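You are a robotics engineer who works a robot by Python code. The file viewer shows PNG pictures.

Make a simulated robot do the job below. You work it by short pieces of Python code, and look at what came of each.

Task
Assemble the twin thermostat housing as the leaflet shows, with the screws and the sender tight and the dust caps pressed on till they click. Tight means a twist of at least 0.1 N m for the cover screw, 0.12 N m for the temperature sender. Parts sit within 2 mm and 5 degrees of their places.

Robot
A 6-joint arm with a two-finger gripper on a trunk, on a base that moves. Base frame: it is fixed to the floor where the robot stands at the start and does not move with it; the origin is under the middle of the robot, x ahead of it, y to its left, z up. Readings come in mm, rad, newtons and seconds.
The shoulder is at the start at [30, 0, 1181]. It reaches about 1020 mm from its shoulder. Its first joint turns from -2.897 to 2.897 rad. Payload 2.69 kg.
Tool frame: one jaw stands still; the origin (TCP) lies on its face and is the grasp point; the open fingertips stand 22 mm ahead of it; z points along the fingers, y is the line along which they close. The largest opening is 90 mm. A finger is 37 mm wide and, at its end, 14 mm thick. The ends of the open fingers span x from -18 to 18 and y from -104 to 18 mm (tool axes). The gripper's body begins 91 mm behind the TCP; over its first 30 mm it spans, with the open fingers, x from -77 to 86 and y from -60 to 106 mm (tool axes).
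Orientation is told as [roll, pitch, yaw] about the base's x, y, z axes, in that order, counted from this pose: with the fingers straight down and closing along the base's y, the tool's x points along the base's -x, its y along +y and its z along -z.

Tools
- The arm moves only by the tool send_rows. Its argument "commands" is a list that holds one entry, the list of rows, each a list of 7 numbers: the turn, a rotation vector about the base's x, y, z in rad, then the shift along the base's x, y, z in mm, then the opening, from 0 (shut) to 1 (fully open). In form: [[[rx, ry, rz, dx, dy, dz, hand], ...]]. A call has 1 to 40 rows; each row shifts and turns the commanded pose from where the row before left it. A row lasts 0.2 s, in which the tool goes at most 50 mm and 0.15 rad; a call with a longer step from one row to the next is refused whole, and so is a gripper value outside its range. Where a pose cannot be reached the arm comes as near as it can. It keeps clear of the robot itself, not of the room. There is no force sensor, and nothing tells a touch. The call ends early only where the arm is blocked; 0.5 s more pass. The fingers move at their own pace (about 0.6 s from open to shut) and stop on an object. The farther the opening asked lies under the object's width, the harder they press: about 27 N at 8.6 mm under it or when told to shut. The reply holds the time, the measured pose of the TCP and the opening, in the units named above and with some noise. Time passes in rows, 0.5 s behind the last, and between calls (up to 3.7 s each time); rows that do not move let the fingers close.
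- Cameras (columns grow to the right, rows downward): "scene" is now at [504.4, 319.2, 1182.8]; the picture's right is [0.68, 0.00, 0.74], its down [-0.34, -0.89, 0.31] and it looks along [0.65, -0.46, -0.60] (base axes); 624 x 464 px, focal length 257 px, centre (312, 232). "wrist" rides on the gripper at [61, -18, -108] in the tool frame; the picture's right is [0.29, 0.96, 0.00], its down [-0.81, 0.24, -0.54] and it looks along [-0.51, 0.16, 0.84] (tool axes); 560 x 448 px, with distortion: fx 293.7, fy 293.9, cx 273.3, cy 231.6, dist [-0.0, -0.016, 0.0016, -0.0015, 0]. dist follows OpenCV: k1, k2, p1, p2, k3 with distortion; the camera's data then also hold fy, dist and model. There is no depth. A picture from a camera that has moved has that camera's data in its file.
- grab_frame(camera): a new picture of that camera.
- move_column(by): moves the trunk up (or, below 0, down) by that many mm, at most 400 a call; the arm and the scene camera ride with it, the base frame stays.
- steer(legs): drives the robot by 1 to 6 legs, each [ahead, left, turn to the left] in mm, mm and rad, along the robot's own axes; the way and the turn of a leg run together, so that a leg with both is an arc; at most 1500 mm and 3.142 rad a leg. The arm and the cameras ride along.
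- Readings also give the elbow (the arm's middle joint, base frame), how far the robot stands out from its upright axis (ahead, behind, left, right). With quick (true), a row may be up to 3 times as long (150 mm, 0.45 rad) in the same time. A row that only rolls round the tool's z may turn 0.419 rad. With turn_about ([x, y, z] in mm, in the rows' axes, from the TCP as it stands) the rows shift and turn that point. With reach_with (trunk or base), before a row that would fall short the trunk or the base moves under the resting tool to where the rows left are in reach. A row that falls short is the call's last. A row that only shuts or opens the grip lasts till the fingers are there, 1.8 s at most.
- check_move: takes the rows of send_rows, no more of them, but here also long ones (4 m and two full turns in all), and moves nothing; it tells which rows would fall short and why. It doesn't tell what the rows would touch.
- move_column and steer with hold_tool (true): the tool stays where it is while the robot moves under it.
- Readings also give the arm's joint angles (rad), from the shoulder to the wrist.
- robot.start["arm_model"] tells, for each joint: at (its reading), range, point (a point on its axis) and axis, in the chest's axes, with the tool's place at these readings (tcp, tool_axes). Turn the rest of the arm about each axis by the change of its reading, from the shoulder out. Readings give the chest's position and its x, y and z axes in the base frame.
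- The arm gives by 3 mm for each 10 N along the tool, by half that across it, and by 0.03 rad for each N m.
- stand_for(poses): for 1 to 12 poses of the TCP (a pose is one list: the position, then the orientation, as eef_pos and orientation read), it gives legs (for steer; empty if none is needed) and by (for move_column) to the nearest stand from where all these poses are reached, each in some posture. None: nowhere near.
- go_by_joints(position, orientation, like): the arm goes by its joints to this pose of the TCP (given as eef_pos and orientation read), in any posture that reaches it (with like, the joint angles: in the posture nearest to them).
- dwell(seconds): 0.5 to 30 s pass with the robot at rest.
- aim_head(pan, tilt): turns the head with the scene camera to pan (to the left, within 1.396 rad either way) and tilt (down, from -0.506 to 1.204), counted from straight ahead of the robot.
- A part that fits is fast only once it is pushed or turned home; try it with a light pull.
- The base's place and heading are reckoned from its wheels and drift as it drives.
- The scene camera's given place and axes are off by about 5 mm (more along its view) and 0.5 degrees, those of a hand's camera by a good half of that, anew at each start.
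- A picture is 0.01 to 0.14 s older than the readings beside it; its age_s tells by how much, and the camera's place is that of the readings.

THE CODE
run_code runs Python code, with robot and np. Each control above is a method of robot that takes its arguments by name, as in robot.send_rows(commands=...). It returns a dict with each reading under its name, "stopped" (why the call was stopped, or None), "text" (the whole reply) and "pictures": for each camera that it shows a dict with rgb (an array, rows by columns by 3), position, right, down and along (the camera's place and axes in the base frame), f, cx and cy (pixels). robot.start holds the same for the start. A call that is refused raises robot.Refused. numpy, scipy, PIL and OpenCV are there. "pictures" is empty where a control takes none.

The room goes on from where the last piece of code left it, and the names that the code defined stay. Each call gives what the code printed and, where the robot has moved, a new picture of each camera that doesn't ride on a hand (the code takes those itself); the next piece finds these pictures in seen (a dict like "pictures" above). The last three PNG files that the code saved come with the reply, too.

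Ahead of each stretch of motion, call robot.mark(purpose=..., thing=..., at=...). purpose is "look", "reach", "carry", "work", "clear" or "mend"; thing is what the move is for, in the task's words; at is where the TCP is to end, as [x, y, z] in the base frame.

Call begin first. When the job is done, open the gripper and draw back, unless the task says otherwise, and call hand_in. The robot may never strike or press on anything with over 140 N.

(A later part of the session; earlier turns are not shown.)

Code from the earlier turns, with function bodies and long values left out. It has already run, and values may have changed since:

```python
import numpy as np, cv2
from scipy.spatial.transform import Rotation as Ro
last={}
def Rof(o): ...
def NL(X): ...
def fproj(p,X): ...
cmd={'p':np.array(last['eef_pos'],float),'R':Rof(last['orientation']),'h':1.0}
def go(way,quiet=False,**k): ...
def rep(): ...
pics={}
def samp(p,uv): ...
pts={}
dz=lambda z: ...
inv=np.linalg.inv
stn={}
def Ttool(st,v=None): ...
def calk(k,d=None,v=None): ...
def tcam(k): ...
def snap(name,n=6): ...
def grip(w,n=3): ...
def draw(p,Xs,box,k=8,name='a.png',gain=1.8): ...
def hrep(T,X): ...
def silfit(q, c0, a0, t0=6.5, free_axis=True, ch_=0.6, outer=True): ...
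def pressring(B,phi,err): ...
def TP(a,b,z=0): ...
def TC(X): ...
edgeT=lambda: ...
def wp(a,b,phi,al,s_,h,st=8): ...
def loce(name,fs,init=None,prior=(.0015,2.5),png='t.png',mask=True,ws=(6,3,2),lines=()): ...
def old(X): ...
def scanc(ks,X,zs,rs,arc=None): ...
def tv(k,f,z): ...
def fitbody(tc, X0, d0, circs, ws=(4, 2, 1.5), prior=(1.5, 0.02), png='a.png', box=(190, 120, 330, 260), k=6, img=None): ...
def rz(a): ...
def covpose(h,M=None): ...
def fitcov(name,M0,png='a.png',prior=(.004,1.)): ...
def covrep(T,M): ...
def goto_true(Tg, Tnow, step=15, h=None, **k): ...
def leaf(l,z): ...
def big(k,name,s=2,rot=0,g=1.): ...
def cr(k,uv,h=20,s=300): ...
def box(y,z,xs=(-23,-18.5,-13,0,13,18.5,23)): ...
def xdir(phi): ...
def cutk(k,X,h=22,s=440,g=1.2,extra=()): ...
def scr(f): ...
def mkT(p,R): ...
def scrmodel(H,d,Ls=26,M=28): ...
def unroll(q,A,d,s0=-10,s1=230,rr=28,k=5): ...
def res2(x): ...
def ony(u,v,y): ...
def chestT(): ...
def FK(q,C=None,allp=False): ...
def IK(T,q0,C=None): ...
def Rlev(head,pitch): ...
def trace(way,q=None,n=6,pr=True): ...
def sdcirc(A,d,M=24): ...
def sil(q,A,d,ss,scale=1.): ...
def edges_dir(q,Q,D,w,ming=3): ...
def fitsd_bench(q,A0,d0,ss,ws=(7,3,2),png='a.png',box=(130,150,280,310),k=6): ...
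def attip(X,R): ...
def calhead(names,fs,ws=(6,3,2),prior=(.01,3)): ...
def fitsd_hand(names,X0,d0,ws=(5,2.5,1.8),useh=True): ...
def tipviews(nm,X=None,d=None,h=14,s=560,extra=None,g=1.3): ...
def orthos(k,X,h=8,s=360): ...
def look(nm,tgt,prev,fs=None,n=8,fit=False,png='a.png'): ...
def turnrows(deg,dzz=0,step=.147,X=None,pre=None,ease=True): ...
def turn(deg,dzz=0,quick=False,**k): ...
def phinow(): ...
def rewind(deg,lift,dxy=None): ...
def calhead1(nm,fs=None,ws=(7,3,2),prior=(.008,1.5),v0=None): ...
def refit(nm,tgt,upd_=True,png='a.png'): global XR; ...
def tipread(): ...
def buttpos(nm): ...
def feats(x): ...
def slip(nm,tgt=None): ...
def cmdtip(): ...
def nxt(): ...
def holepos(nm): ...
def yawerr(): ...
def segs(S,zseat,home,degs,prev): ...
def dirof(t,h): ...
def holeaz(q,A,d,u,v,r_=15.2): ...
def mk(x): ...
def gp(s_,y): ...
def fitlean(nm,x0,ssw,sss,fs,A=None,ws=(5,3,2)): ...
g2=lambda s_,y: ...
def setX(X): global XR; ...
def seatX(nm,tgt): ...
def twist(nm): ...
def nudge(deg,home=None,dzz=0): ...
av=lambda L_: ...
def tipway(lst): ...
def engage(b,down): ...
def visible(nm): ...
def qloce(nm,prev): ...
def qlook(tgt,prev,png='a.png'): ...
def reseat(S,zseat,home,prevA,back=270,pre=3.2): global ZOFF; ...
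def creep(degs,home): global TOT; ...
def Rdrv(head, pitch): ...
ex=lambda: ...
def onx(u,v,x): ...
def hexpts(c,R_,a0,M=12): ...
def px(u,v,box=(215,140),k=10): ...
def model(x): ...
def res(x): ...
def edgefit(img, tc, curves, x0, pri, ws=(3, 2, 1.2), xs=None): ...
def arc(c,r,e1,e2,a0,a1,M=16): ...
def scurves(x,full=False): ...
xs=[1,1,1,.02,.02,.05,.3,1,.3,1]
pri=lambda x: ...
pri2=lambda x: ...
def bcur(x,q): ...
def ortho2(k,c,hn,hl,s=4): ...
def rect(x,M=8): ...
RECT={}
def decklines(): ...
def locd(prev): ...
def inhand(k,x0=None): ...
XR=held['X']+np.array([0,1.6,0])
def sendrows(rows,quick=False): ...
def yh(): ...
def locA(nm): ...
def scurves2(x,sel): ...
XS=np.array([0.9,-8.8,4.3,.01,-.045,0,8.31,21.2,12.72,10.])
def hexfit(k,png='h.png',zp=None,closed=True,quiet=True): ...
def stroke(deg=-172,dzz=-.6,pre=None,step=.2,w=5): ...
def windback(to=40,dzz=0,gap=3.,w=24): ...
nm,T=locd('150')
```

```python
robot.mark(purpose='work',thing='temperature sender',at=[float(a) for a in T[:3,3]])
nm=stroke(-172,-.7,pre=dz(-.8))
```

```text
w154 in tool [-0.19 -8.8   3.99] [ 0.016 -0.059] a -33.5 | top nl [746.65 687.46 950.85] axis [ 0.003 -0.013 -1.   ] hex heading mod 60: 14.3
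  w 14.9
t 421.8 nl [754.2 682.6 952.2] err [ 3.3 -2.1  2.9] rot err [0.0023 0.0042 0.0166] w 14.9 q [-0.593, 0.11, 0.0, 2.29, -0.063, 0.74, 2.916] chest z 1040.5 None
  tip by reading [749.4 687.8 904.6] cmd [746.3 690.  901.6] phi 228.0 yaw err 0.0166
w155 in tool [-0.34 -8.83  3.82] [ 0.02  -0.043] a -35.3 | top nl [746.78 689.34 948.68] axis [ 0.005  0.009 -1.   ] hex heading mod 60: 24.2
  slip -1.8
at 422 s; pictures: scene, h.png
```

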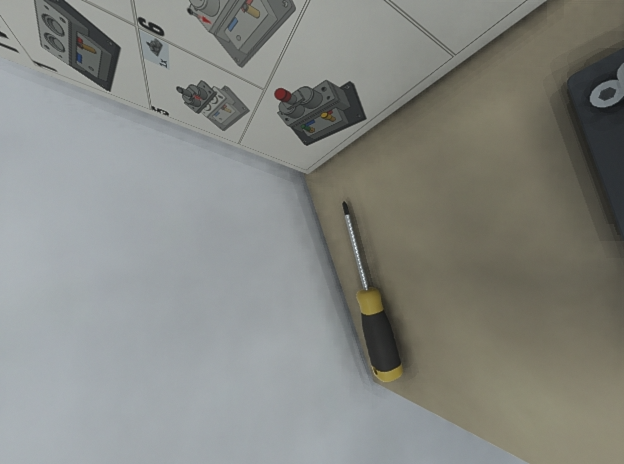

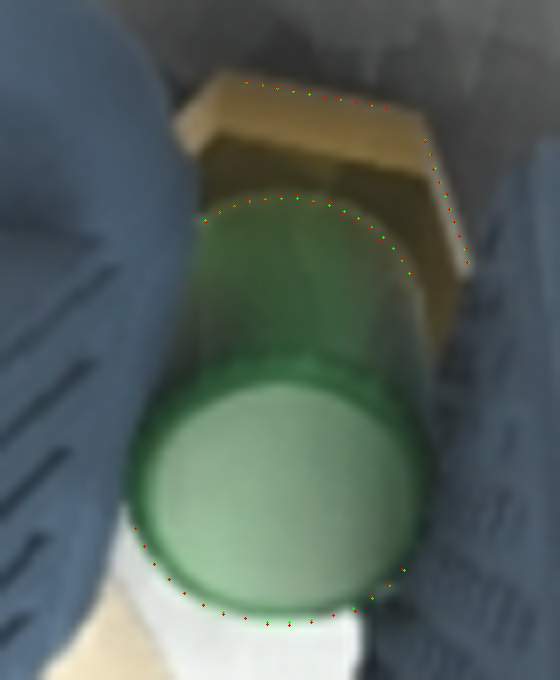

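```python
def locA(nm,png=None):
    Q,D=rect(RECT['_blue']);stn[nm]=stn['148'].copy()
    return loce(nm,{'bFL','cdL'},prior=(.002,2),ws=(6,3,2),lines=[('_blue',Q,D,0)],png=png,mask=False)
for n_ in ['149','152','155']:
    T=locA(n_,'t.png');hexfit('w'+n_,None)
for n_ in ['151','154']:
    T=loce(n_,{'stub'},prior=(.002,2),lines=decklines(),ws=(4,2),png=None);hexfit('w'+n_,None)
```

```text
loce 149 {'bFL': 20, 'cdL': 20, '_blue': 48} med px 0.18 inl 0.81 corr [ 0.0003  0.0007 -0.0002] [-0.3  -1.82  0.82] 
  tcp [753.12 680.74 953.62] vs cmd [ 2.21 -3.96  4.32] [0.0072 0.0031 0.0783]
w149 in tool [ 0.49 -8.77  4.17] [ 0.015 -0.042] a 7.3 | top nl [746.58 686.35 949.12] axis [ 0.002  0.009 -1.   ] hex heading mod 60: 45.1
loce 152 {'bFL': 20, 'cdL': 14, '_blue': 48} med px 0.14 inl 0.80 corr [ 0.0001  0.0002 -0.0007] [ 0.05 -1.62  0.5 ] 
  tcp [753.06 680.59 951.  ] vs cmd [ 2.15 -4.11  1.7 ] [ 0.0062 -0.0003  0.0059]
w152 in tool [-0.82 -8.77  3.42] [ 0.025 -0.045] a -25.7 | top nl [746.06 685.7  947.23] axis [ 0.011  0.018 -1.   ] hex heading mod 60: 14.0
loce 155 {'bFL': 20, 'cdL': 17, '_blue': 48} med px 0.13 inl 0.80 corr [0.0007 0.0011 0.0015] [-1.04 -1.7  -0.39] 
  tcp [753.2  680.92 951.81] vs cmd [ 2.29 -3.78  2.51] [0.003  0.0053 0.0181]
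w155 in tool [-0.34 -8.83  3.82] [ 0.02  -0.043] a -35.3 | top nl [746.4  686.31 947.63] axis [ 0.004  0.009 -1.   ] hex heading mod 60: 24.4
loce 151 {'stub': 14, '_red': 48} med px 0.08 inl 1.00 corr [0.0013 0.0001 0.0009] [-1.44  0.43 -0.32] 
  tcp [741.5  694.27 951.98] vs cmd [-9.41  9.56  2.68] [0.001  0.002  3.0075]
w151 in tool [-0.74 -8.79  3.42] [ 0.023 -0.047] a -25.9 | top nl [747.66 688.18 948.16] axis [-0.011 -0.012 -1.   ] hex heading mod 60: 6.3
loce 154 {'stub': 14, '_red': 48} med px 0.10 inl 1.00 corr [ 0.0001 -0.0007 -0.0002] [-0.68  1.19 -0.47] 
  tcp [741.31 694.08 952.93] vs cmd [-9.6   9.38  3.64] [-0.0024 -0.0024  3.0155]
w154 in tool [-0.19 -8.8   3.99] [ 0.016 -0.059] a -33.5 | top nl [747.11 687.72 948.54] axis [ 0.003 -0.013 -1.   ] hex heading mod 60: 14.3
at 422 s; pictures: t.png
```

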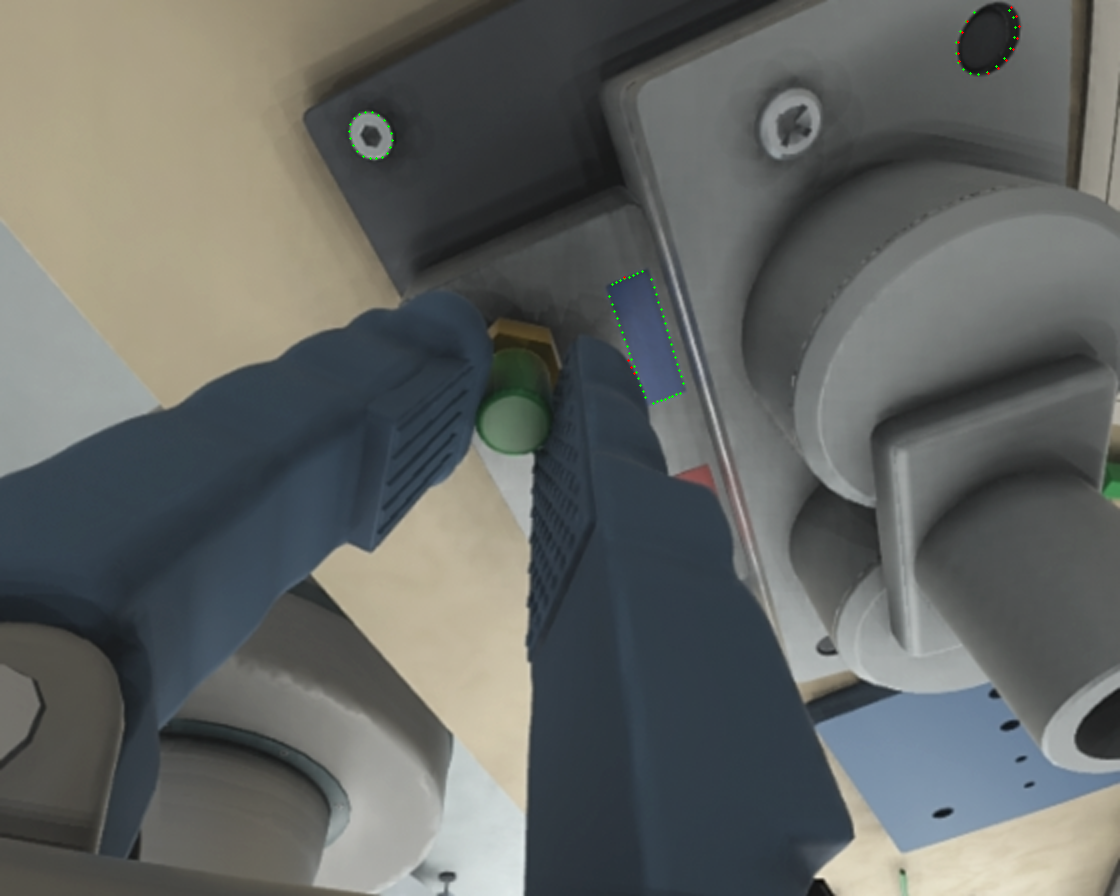

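```python
def ztop(k,x):
    T_=Ttool(k[1:]);q=calk(k);top=(T_@[*x[:3],1])[:3];v=top-q['position'];t=((pts['snd']-q['position'])[:2]@v[:2])/(v[:2]@v[:2]);return (q['position']+t*v)[2]
def cycle(deg=-172,dzz=-.7,pre=None):
    robot.mark(purpose='work',thing='temperature sender',at=[float(a) for a in cmd['p']])
    windback(40,0)
    nm,T=locd('153');x=hexfit('w'+nm,None,closed=False);print('  ZTOP open %.2f'%ztop('w'+nm,x))
    nm=stroke(deg,dzz,pre=pre)
    if deg<-150:
        T=locA(nm);x=hexfit('w'+nm);print('  ZTOP end %.2f'%ztop('w'+nm,x))
    return nm
nm=cycle(-172,-.4)
```

```text
t 425.5 nl [741.6 692.7 951.3] err [-0.9 -3.1  2. ] rot err [-0.0036  0.0034  0.0127] w 24.6 q [-0.579, 0.108, 0.0, 2.293, 0.065, 0.74, -0.19] chest z 1040.7 None
loce 156 {'stub': 14, '_red': 48} med px 0.09 inl 1.00 corr [ 0.0003 -0.0006  0.0005] [-0.86  1.62  0.07] 
  tcp [740.78 694.29 951.37] vs cmd [-1.76 -1.49  2.07] [-0.0034  0.0028  0.0131]
w156 in tool [-1.04 -9.29  3.68] [ 0.017 -0.055] a 18.1 | top nl [747.53 688.07 947.28] axis [-0.003 -0.017 -1.   ] hex heading mod 60: 22.7
  ZTOP open 949.48
w157 in tool [-0.89 -8.92  3.69] [ 0.018 -0.047] a -43.1 | top nl [747.22 687.26 949.25] axis [-0.006 -0.006 -1.   ] hex heading mod 60: 23.7
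  w 15.5
t 430.4 nl [752.9 683.4 950.1] err [ 2.  -1.3  1.2] rot err [0.0033 0.0024 0.0116] w 15.3 q [-0.595, 0.112, 0.0, 2.292, -0.063, 0.733, 2.922] chest z 1040.9 None
  tip by reading [748.2 688.7 902.5] cmd [746.3 689.9 901.2] phi 228.0 yaw err 0.0116
w158 in tool [-1.02 -8.81  3.69] [ 0.022 -0.043] a -42.7 | top nl [745.08 689.59 946.71] axis [ 0.008  0.011 -1.   ] hex heading mod 60: 31.3
  slip 0.4
loce 158 {'bFL': 20, 'cdL': 16, '_blue': 48} med px 0.18 inl 0.82 corr [0.0002 0.0008 0.0006] [ 0.45 -2.21  0.27] 
  tcp [753.4  681.15 950.37] vs cmd [ 2.48 -3.55  1.47] [0.0035 0.0032 0.0122]
w158 in tool [-1.02 -8.81  3.69] [ 0.022 -0.043] a -42.7 | top nl [746.2  686.06 946.33] axis [ 0.008  0.01  -1.   ] hex heading mod 60: 31.4
  ZTOP end 948.25
at 430 s; pictures: scene, t.png, h.png
```

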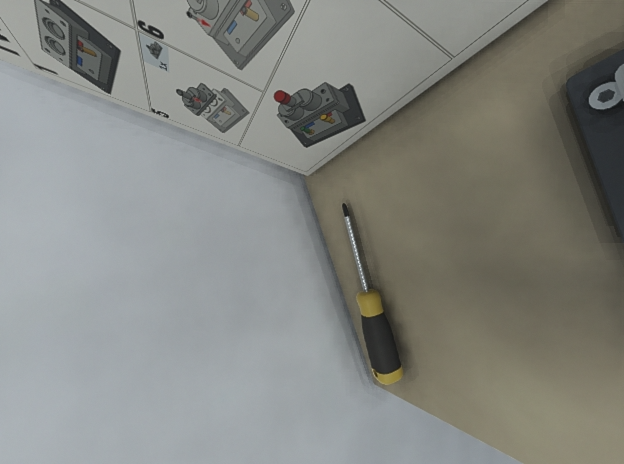

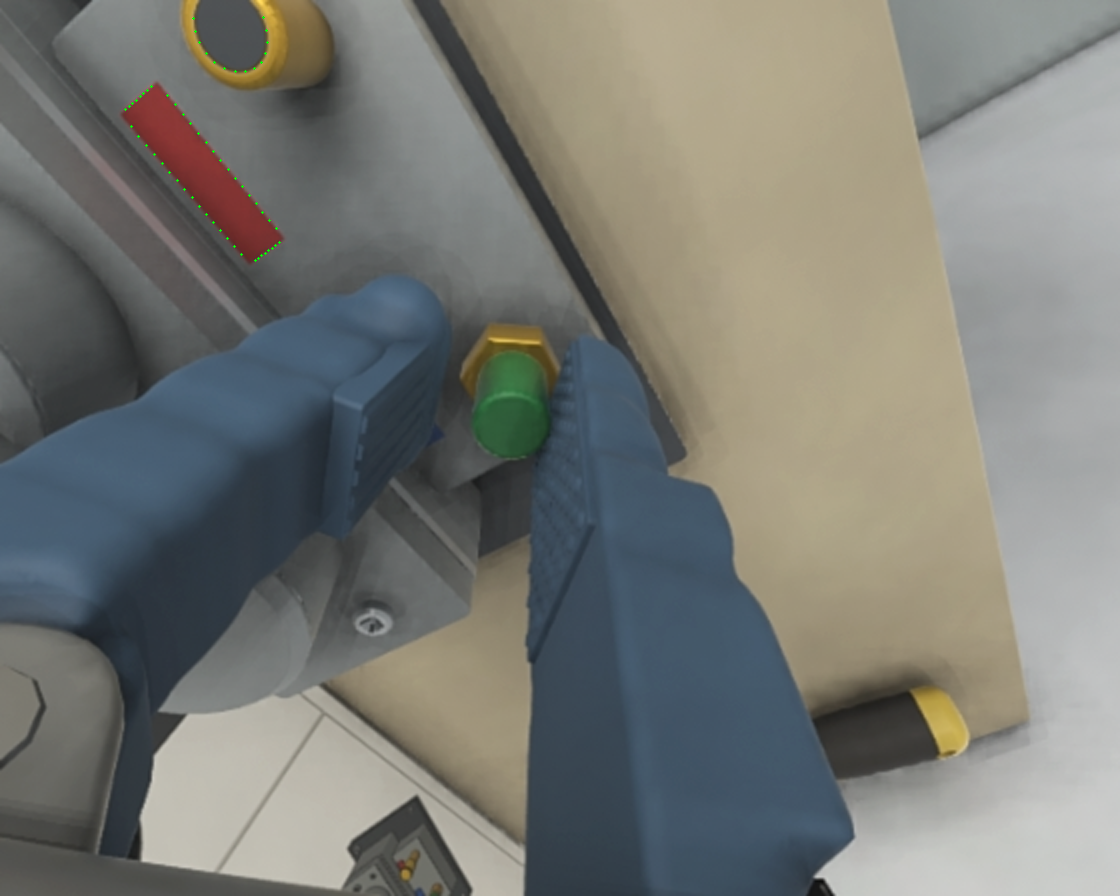

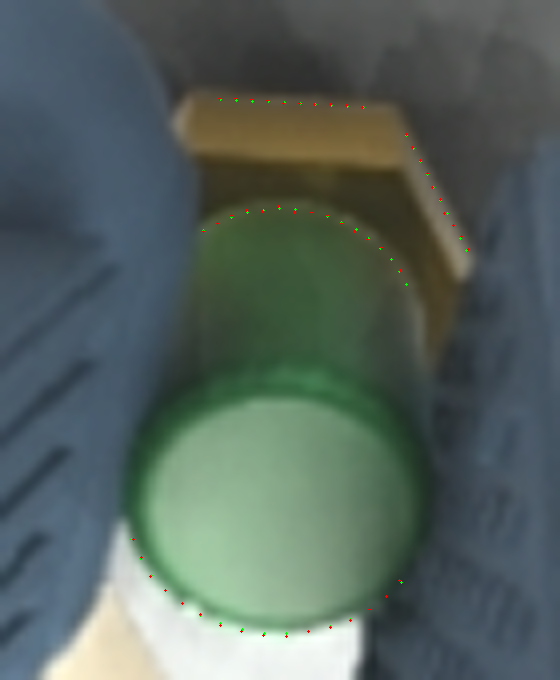

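```python
nm=cycle(-172,-.5)
```

```text
t 433.9 nl [741.6 694.2 951.9] err [-1.  -1.6  3. ] rot err [-0.0034 -0.0051  0.0106] w 24.6 q [-0.579, 0.105, 0.0, 2.297, 0.065, 0.737, -0.187] chest z 1040.3 None
loce 159 {'stub': 14, '_red': 48} med px 0.08 inl 1.00 corr [0.0009 0.0006 0.001 ] [-0.7   0.21  0.49] 
  tcp [740.85 694.43 952.39] vs cmd [-1.69 -1.35  3.49] [-0.0025 -0.0045  0.0116]
w159 in tool [-0.04 -9.57  4.57] [ 0.008 -0.043] a 9.4 | top nl [747.03 687.39 947.42] axis [ 0.002  0.001 -1.   ] hex heading mod 60: 31.3
  ZTOP open 948.16
w160 in tool [-0.21 -8.9   4.37] [ 0.011 -0.045] a 9.5 | top nl [747.19 687.24 948.69] axis [ 0.    -0.002 -1.   ] hex heading mod 60: 31.2
  w 14.8
t 438.9 nl [752.6 682.3 950.4] err [ 1.6 -2.4  2. ] rot err [ 0.0048 -0.0002  0.0116] w 14.8 q [-0.593, 0.108, 0.0, 2.293, -0.063, 0.731, 2.923] chest z 1040.9 None
  tip by reading [747.9 687.7 902.8] cmd [746.3 689.9 900.7] phi 228.0 yaw err 0.0116
w161 in tool [-0.35 -8.8   4.3 ] [ 0.012 -0.047] a 7.8 | top nl [745.18 689.   946.4 ] axis [ 0.001  0.009 -1.   ] hex heading mod 60: 40.8
  slip -1.6
loce 161 {'bFL': 20, 'cdL': 16, '_blue': 48} med px 0.15 inl 0.85 corr [0.0002 0.0007 0.0003] [ 0.75 -1.21  0.84] 
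  tcp [753.32 681.07 951.24] vs cmd [ 2.4  -3.62  2.84] [0.005  0.0005 0.0119]
w161 in tool [-0.35 -8.8   4.3 ] [ 0.012 -0.047] a 7.8 | top nl [746.59 686.47 946.59] axis [ 0.     0.009 -1.   ] hex heading mod 60: 40.8
  ZTOP end 947.60
at 439 s; pictures: scene, t.png, h.png
```

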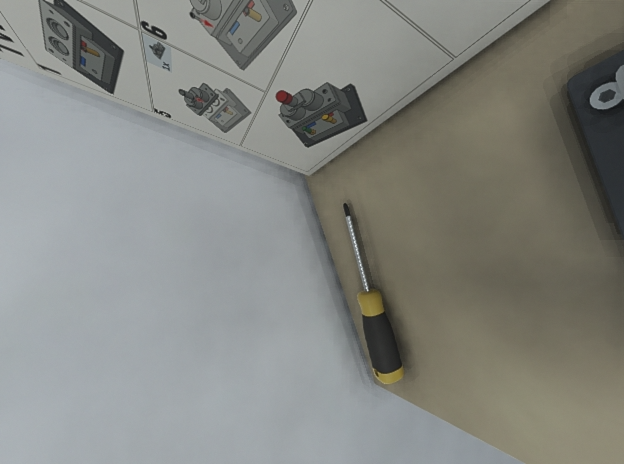

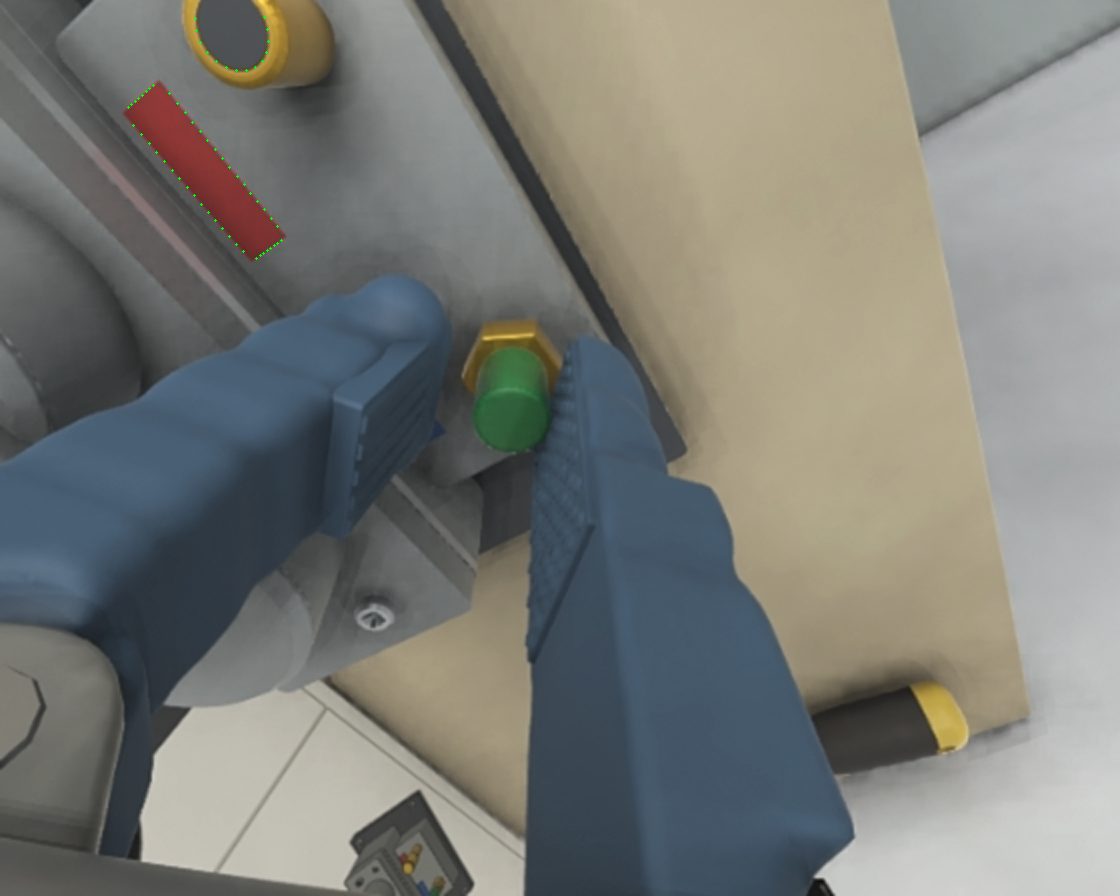

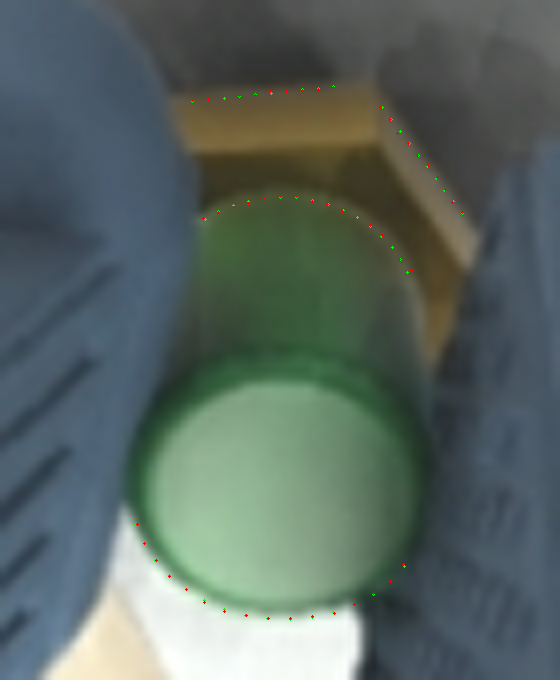

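```python
nm=cycle(-172,-.7)
```

```text
t 442.4 nl [741.6 693.6 952.2] err [-0.9 -2.2  3.8] rot err [ 0.0005 -0.0014  0.0167] w 24.5 q [-0.578, 0.105, 0.0, 2.297, 0.068, 0.738, -0.199] chest z 1040.7 None
loce 162 {'stub': 14, '_red': 48} med px 0.07 inl 1.00 corr [-0.0001 -0.0004 -0.    ] [-0.98  0.42  0.57] 
  tcp [740.67 694.05 952.77] vs cmd [-1.88 -1.73  4.37] [ 0.0004 -0.0017  0.0167]
w162 in tool [-0.16 -9.57  5.06] [ 0.003 -0.043] a 4.4 | top nl [746.94 687.14 947.28] axis [ 0.003  0.006 -1.   ] hex heading mod 60: 36.6
  ZTOP open 947.57
w163 in tool [-0.23 -8.91  4.67] [ 0.007 -0.048] a 4.1 | top nl [746.8  687.75 948.85] axis [-0.    -0.001 -1.   ] hex heading mod 60: 36.5
  w 15.2
t 447.5 nl [753.5 683.1 950.1] err [ 2.5 -1.6  2.4] rot err [ 0.0098 -0.0008  0.0086] w 15.2 q [-0.59, 0.106, 0.0, 2.293, -0.056, 0.73, 2.916] chest z 1040.8 None
  tip by reading [748.7 688.8 902.5] cmd [746.3 689.9 900. ] phi 228.0 yaw err 0.0086
w164 in tool [-0.33 -8.82  4.65] [ 0.009 -0.047] a 3.1 | top nl [746.08 689.89 945.77] axis [-0.002  0.011 -1.   ] hex heading mod 60: 45.4
  slip -1.1
loce 164 {'bFL': 20, 'cdL': 16, '_blue': 48} med px 0.18 inl 0.79 corr [0.0005 0.0011 0.0022] [ 0.05 -1.97  1.32] 
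  tcp [753.5  681.13 951.42] vs cmd [ 2.58 -3.56  3.72] [0.0102 0.0004 0.0108]
w164 in tool [-0.33 -8.82  4.65] [ 0.009 -0.047] a 3.1 | top nl [746.78 686.58 946.44] axis [-0.003  0.011 -1.   ] hex heading mod 60: 45.6
  ZTOP end 947.14
at 447 s; pictures: scene, t.png, h.png
```

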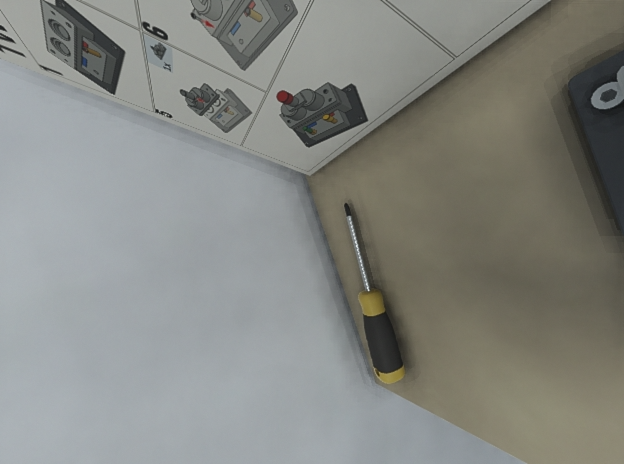

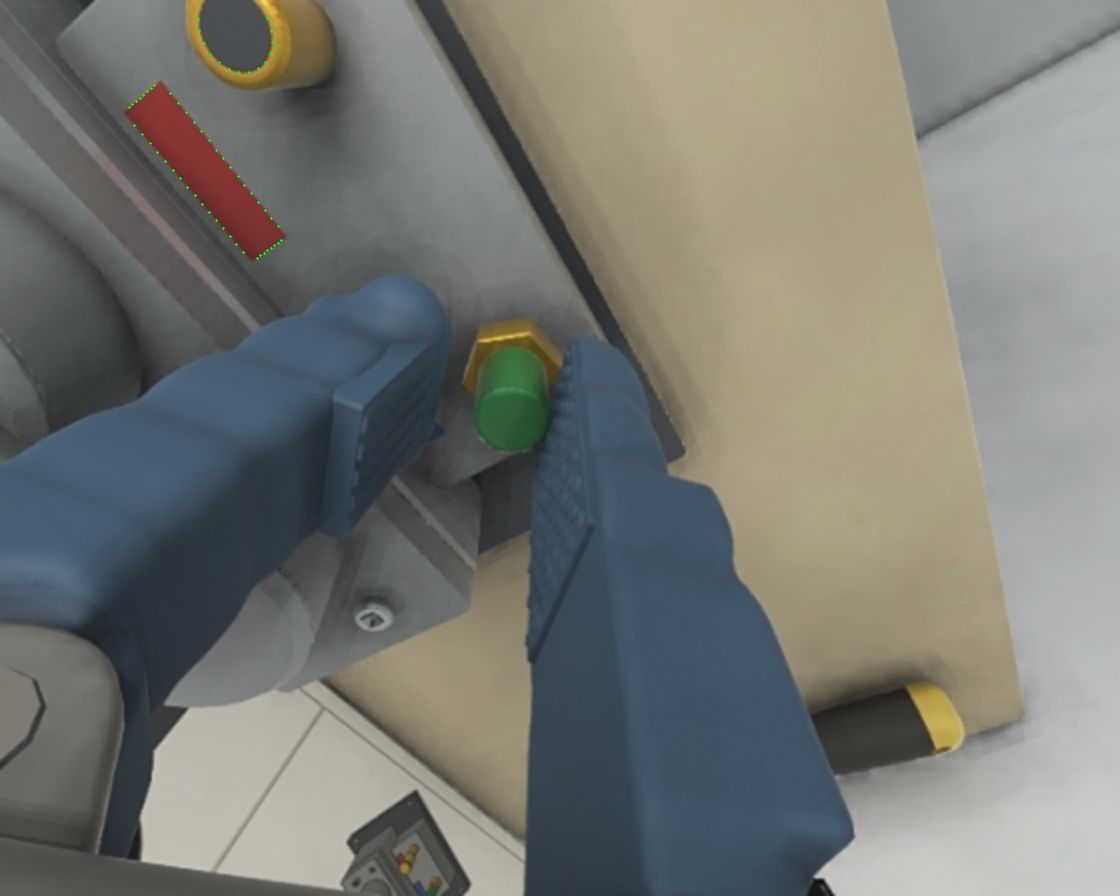

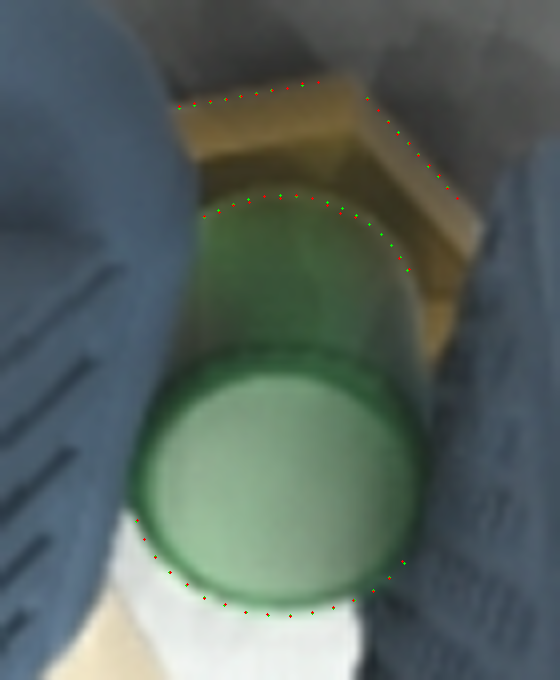

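```python
nm=cycle(-86,-.4,pre=dz(-1.2))
```

```text
t 451.0 nl [743.2 693.3 951.6] err [ 0.7 -2.5  3.9] rot err [0.0051 0.0005 0.0177] w 24.4 q [-0.572, 0.105, 0.0, 2.297, 0.077, 0.737, -0.208] chest z 1041.4 None
loce 165 {'stub': 14, '_red': 48} med px 0.07 inl 1.00 corr [-0.0004 -0.0008 -0.0007] [-2.56  0.74  0.58] 
  tcp [740.67 694.04 952.18] vs cmd [-1.89 -1.72  4.48] [ 0.0047 -0.0003  0.017 ]
w165 in tool [ 0.07 -9.48  4.86] [ 0.004 -0.05 ] a -4.5 | top nl [746.7  687.07 946.84] axis [ 0.004  0.004 -1.   ] hex heading mod 60: 45.5
  ZTOP open 946.80
w166 in tool [-0.48 -8.99  4.56] [ 0.008 -0.041] a -5.1 | top nl [746.74 687.33 947.8 ] axis [-0.001  0.002 -1.   ] hex heading mod 60: 46.0
  w 15.3
t 453.8 nl [753.2 691.9 950.1] err [ 1.3 -2.3  4. ] rot err [-0.0008  0.0052  0.0156] w 15.3 q [-0.586, 0.103, 0.0, 2.3, 0.003, 0.693, 1.361] chest z 1040.4 None
  tip by reading [747.5 687.5 902.5] cmd [746.4 689.9 898.4] phi 314.0 yaw err 0.0156
w167 in tool [ 0.67 -8.85  4.62] [ 0.008 -0.042] a -25.9 | top nl [745.92 687.52 945.78] axis [-0.002  0.001 -1.   ] hex heading mod 60: 40.7
  slip -20.7
at 454 s; pictures: scene, t.png, h.png
```

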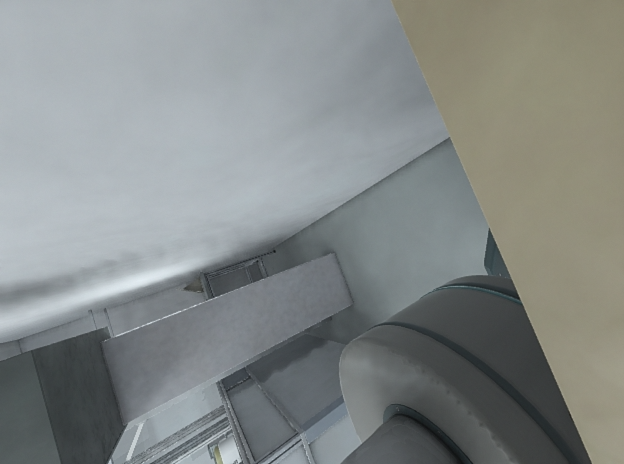

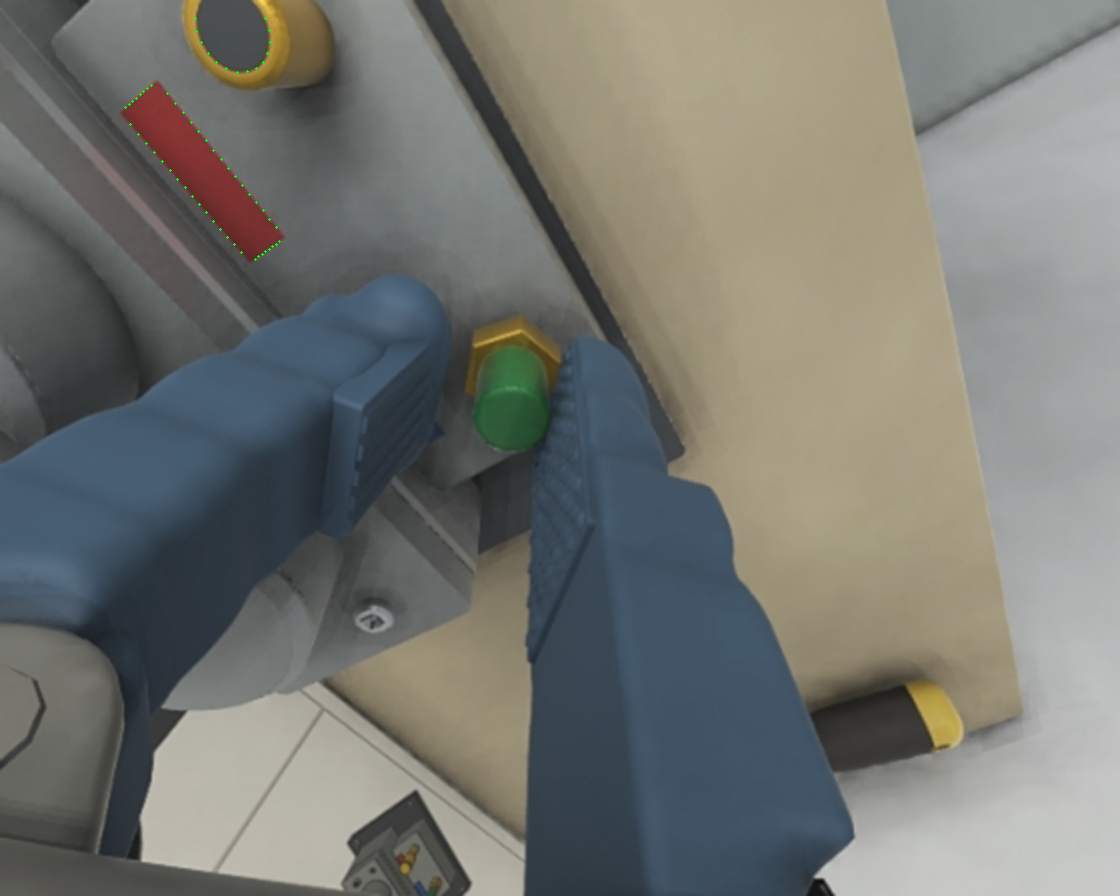

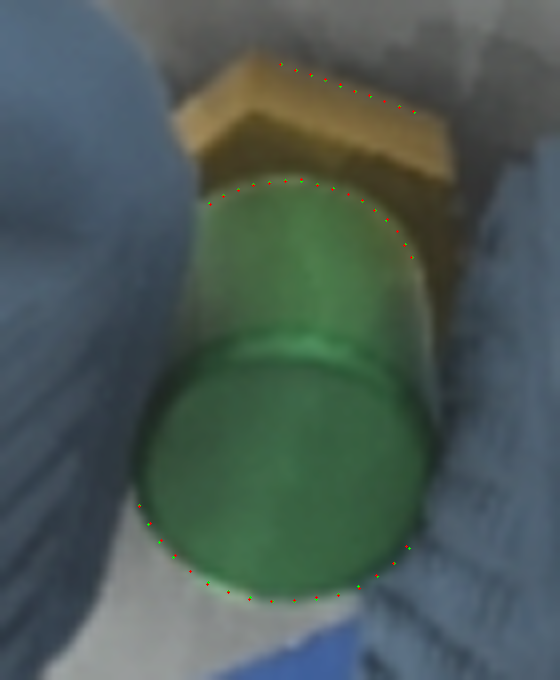

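```python
T=loce('167',{'bFL','bBL','cdR'},init=stn['148'],prior=(.002,2),ws=(5,2),png=None);x=hexfit('w167',None);print(ztop('w167',x))
robot.mark(purpose='work',thing='temperature sender',at=[float(a) for a in T[:3,3]])
turn(-25,0,step=.11);print(yawerr())
nm=nxt();snap(nm);T=loce(nm,{'bFL','bBL','cdR'},init=stn['167'],prior=(.002,2),ws=(5,2),png='t.png');x=hexfit('w'+nm);print(ztop('w'+nm,x))
```

```text
loce 167 {'bBL': 20, 'bFL': 20, 'cdR': 20} med px 0.08 inl 0.95 corr [ 0.0006 -0.0012  0.0005] [0.6  0.54 0.54] 
  tcp [753.78 692.4  950.64] vs cmd [ 1.87 -1.73  4.54] [-0.0002  0.004   0.0162]
w167 in tool [ 0.67 -8.85  4.62] [ 0.008 -0.042] a -25.9 | top nl [747.21 686.74 945.65] axis [-0.001  0.001 -1.   ] hex heading mod 60: 40.8
946.3757939517375
t 455.1 nl [754.7 689.  951.4] err [ 1.5 -2.4  5.3] rot err [-0.0025  0.      0.015 ] w 15.3 q [-0.593, 0.101, 0.0, 2.304, -0.035, 0.691, 1.831] chest z 1040.7 None
  tip by reading [747.9 687.3 903.7] cmd [746.4 689.9 898.4] phi 289.0
0.014981854296815767
loce 168 {'bBL': 20, 'bFL': 20, 'cdR': 20} med px 0.10 inl 1.00 corr [ 0.0013 -0.0019  0.001 ] [ 0.97 -0.76 -0.67] 
  tcp [755.63 688.22 950.73] vs cmd [ 2.47 -3.17  4.63] [-0.0012 -0.0019  0.016 ]
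w168 in tool [ 1.61 -9.04  4.3 ] [ 0.011 -0.041] a 9.1 | top nl [746.8  686.69 945.99] axis [ 0.005  0.005 -1.   ] hex heading mod 60: 40.8
946.3399317509071
at 455 s; pictures: scene, t.png, h.png
```

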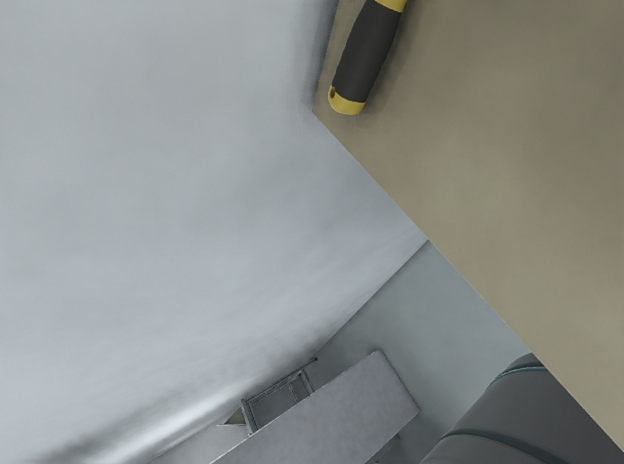

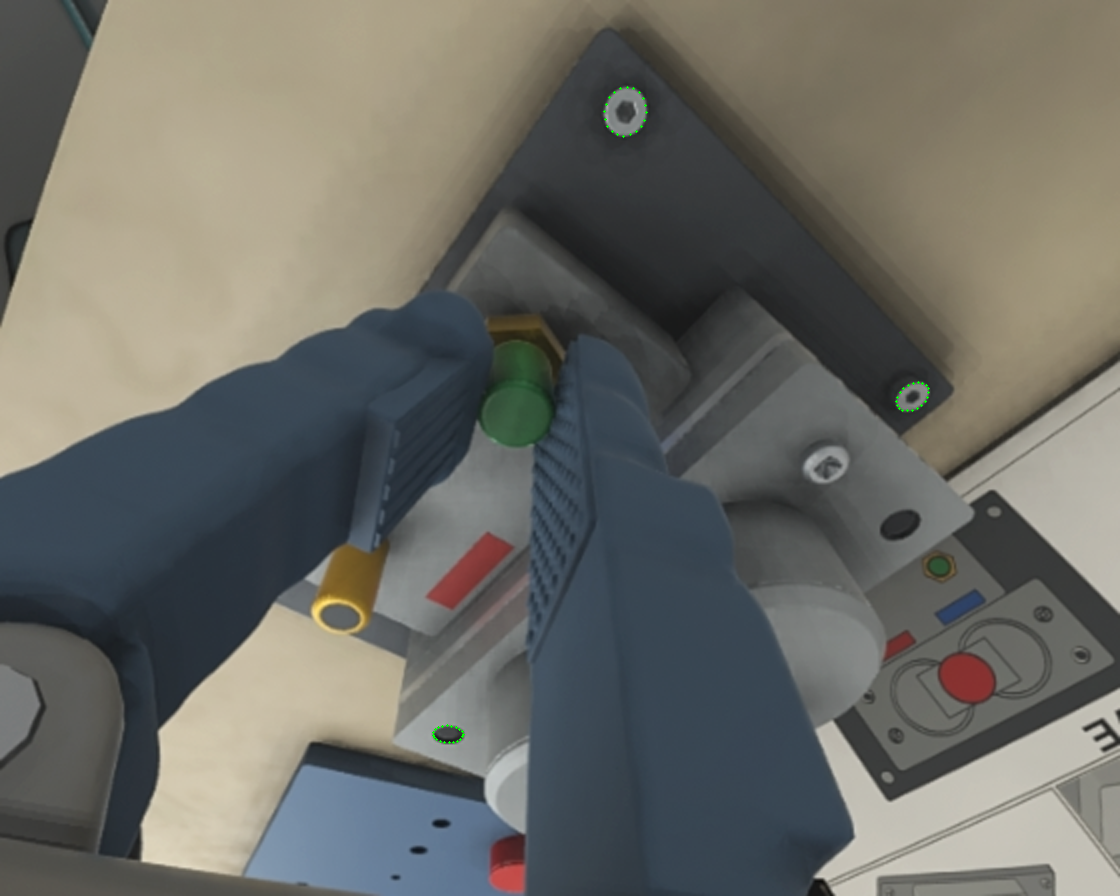

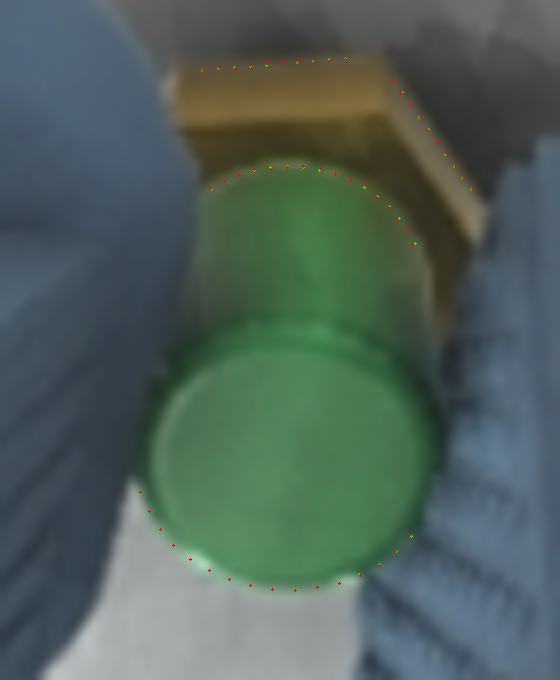

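```python
y0=yawerr();q0=list(last['joint angles']);T168=T.copy()
robot.mark(purpose='clear',thing='temperature sender',at=[float(a) for a in T[:3,3]])
grip(26,2)
y1=yawerr();print('yaw err',y0,y1,'twist Nm',(y0-y1)/.03)
nm=nxt();snap(nm);T=loce(nm,{'bFL','bBL','cdR'},init=stn['168'],prior=(.002,2),ws=(5,2),png='t.png');x=hexfit('w'+nm,closed=False)
print(Ro.from_matrix(T[:3,:3]@T168[:3,:3].T).as_rotvec())
```

```text
t 455.8 nl [755.1 688.9 951.5] err [ 1.9 -2.5  5.4] rot err [-0.0024 -0.004   0.01  ] w 26.1 q [-0.592, 0.101, 0.0, 2.304, -0.037, 0.688, 1.838] chest z 1040.8 None
yaw err 0.014981854296815767 0.010016942293852953 twist Nm 0.16549706676542714
loce 169 {'bBL': 20, 'bFL': 20, 'cdR': 20} med px 0.10 inl 1.00 corr [ 0.0007 -0.001  -0.0004] [ 0.92 -0.72 -0.81] 
  tcp [756.03 688.2  950.69] vs cmd [ 2.86 -3.19  4.59] [-0.0017 -0.005   0.0097]
w169 in tool [ 1.79 -9.45  4.11] [ 0.013 -0.042] a -50.8 | top nl [746.74 686.76 946.09] axis [ 0.007  0.007 -1.   ] hex heading mod 60: 40.4
[-0.00050172 -0.00309036 -0.00632887]
at 456 s; pictures: scene, t.png, h.png
```

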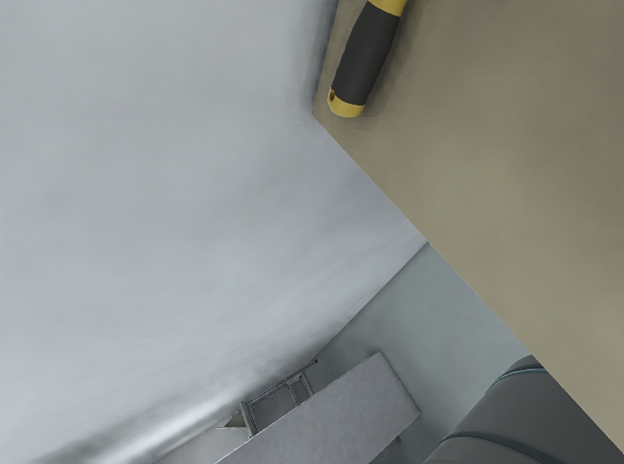

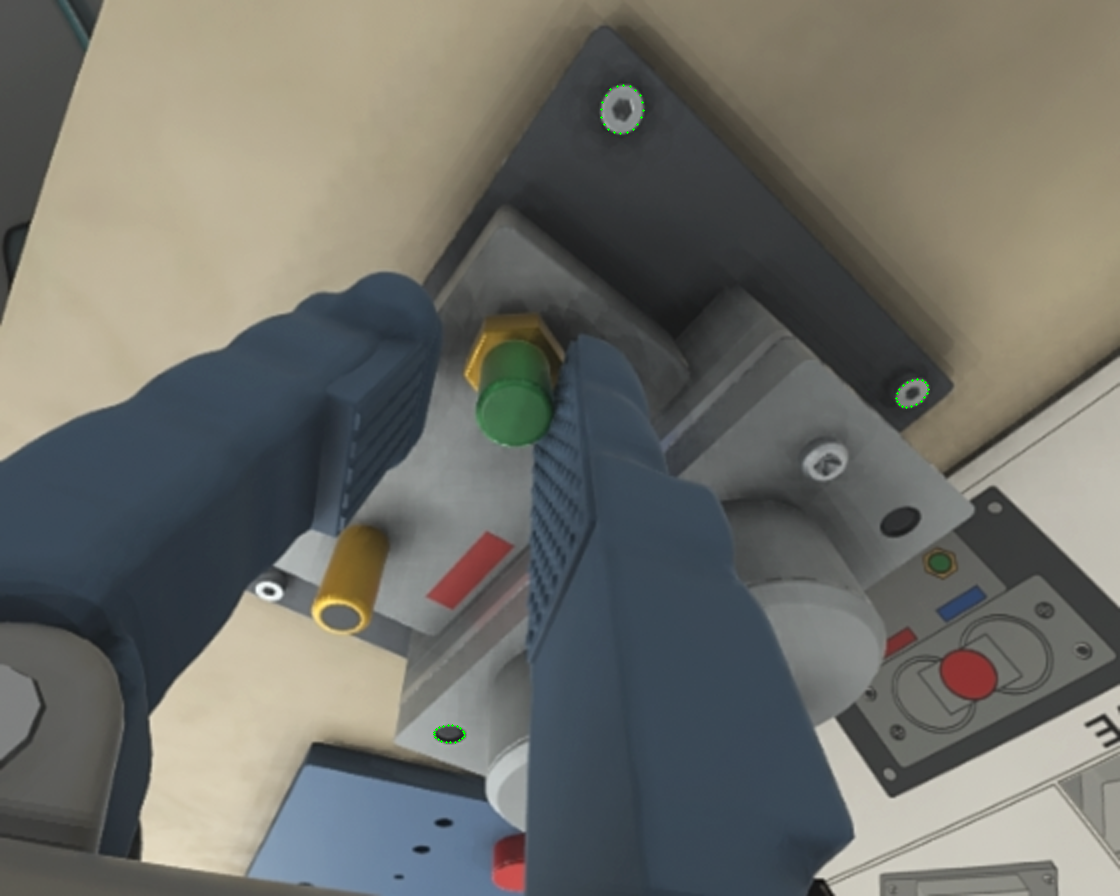

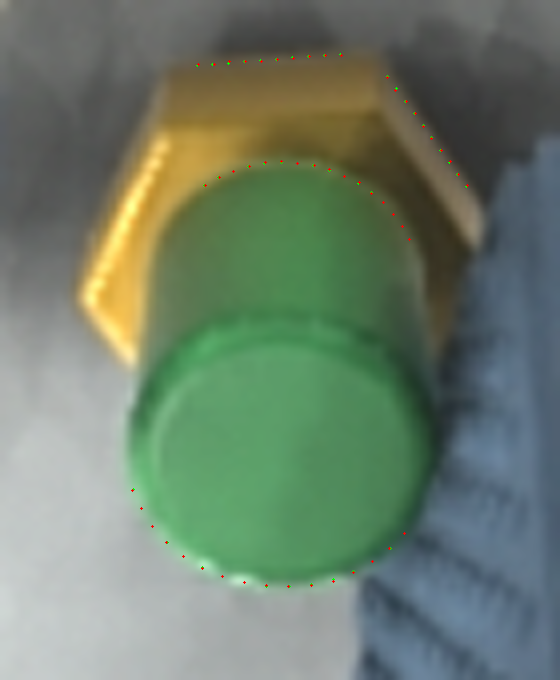

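```python
p0=cmd['p'].copy();s=4.3*yh()
robot.mark(purpose='reach',thing='temperature sender',at=[float(a) for a in T[:3,3]+s+dz(-8.7)])
go([(p0+s+dz(-1),None,None,5),(p0+s+dz(-8.7),None,None,4)])
nm=nxt();snap(nm);T=loce(nm,{'bFL','bBL','cdR'},init=stn['169'],prior=(.002,2),ws=(5,2),png='t.png')
for z in (946,924.8,920,914.8): print(z,(inv(T)@[*pts['snd'][:2],z,1])[:3].round(2))
```

```text
t 456.6 nl [757.6 689.1 946.2] err [ 0.3 -3.7  8.8] rot err [-0.0014 -0.0019  0.008 ] w 26.1 q [-0.59, 0.12, 0.0, 2.299, -0.037, 0.677, 1.84] chest z 1041.7 None
loce 170 {'bBL': 20, 'bFL': 20, 'cdR': 20} med px 0.11 inl 1.00 corr [ 0.0004 -0.0009 -0.0002] [ 0.57 -0.64 -0.3 ] 
  tcp [758.14 688.46 945.9 ] vs cmd [ 0.92 -4.33  8.51] [-0.001  -0.0029  0.0078]
946 [  2.36 -11.1   -0.66]
924.8 [  2.54 -12.14  20.51]
920 [  2.58 -12.37  25.31]
914.8 [  2.63 -12.63  30.5 ]
at 457 s; pictures: scene, t.png
```

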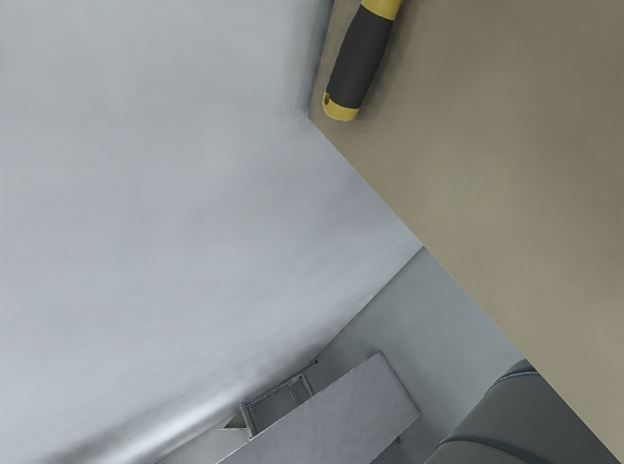

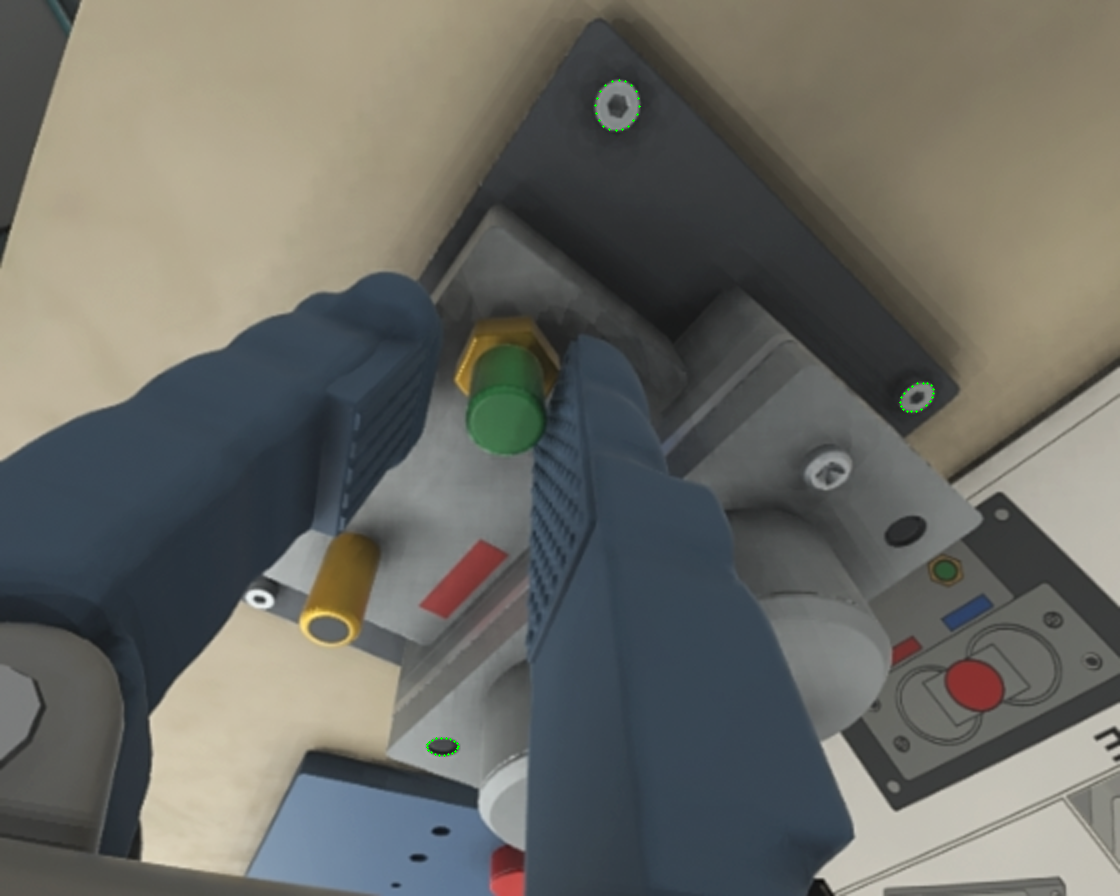

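```python
p0=cmd['p'].copy();s=2.6*yh()
robot.mark(purpose='reach',thing='temperature sender',at=[float(a) for a in T[:3,3]+s+dz(-3.9)])
go([(p0+s*.4+dz(4),None,None,5),(p0+s+dz(4),None,None,5),(p0+s,None,None,3)])
nm=nxt();snap(nm);T=loce(nm,{'bFL','bBL','cdR'},init=stn['170'],prior=(.002,2),ws=(5,2),png='t.png')
for z in (946,924.8,920,914.8): print(z,(inv(T)@[*pts['snd'][:2],z,1])[:3].round(2))
```

```text
t 457.7 nl [759.  689.8 943.1] err [-0.7 -3.8  5.7] rot err [-0.0065 -0.      0.008 ] w 26.1 q [-0.59, 0.131, 0.0, 2.299, -0.037, 0.668, 1.84] chest z 1041.5 None
loce 171 {'bBL': 20, 'bFL': 20, 'cdR': 20} med px 0.11 inl 1.00 corr [ 0.0015 -0.0017 -0.0015] [ 1.   -0.54 -1.59] 
  tcp [760.03 689.25 941.51] vs cmd [ 0.35 -4.39  4.11] [-0.0049 -0.0017  0.0065]
946 [  2.17 -12.94  -5.14]
924.8 [  2.43 -13.95  16.03]
920 [  2.49 -14.18  20.83]
914.8 [  2.56 -14.42  26.02]
at 458 s; pictures: scene, t.png
```

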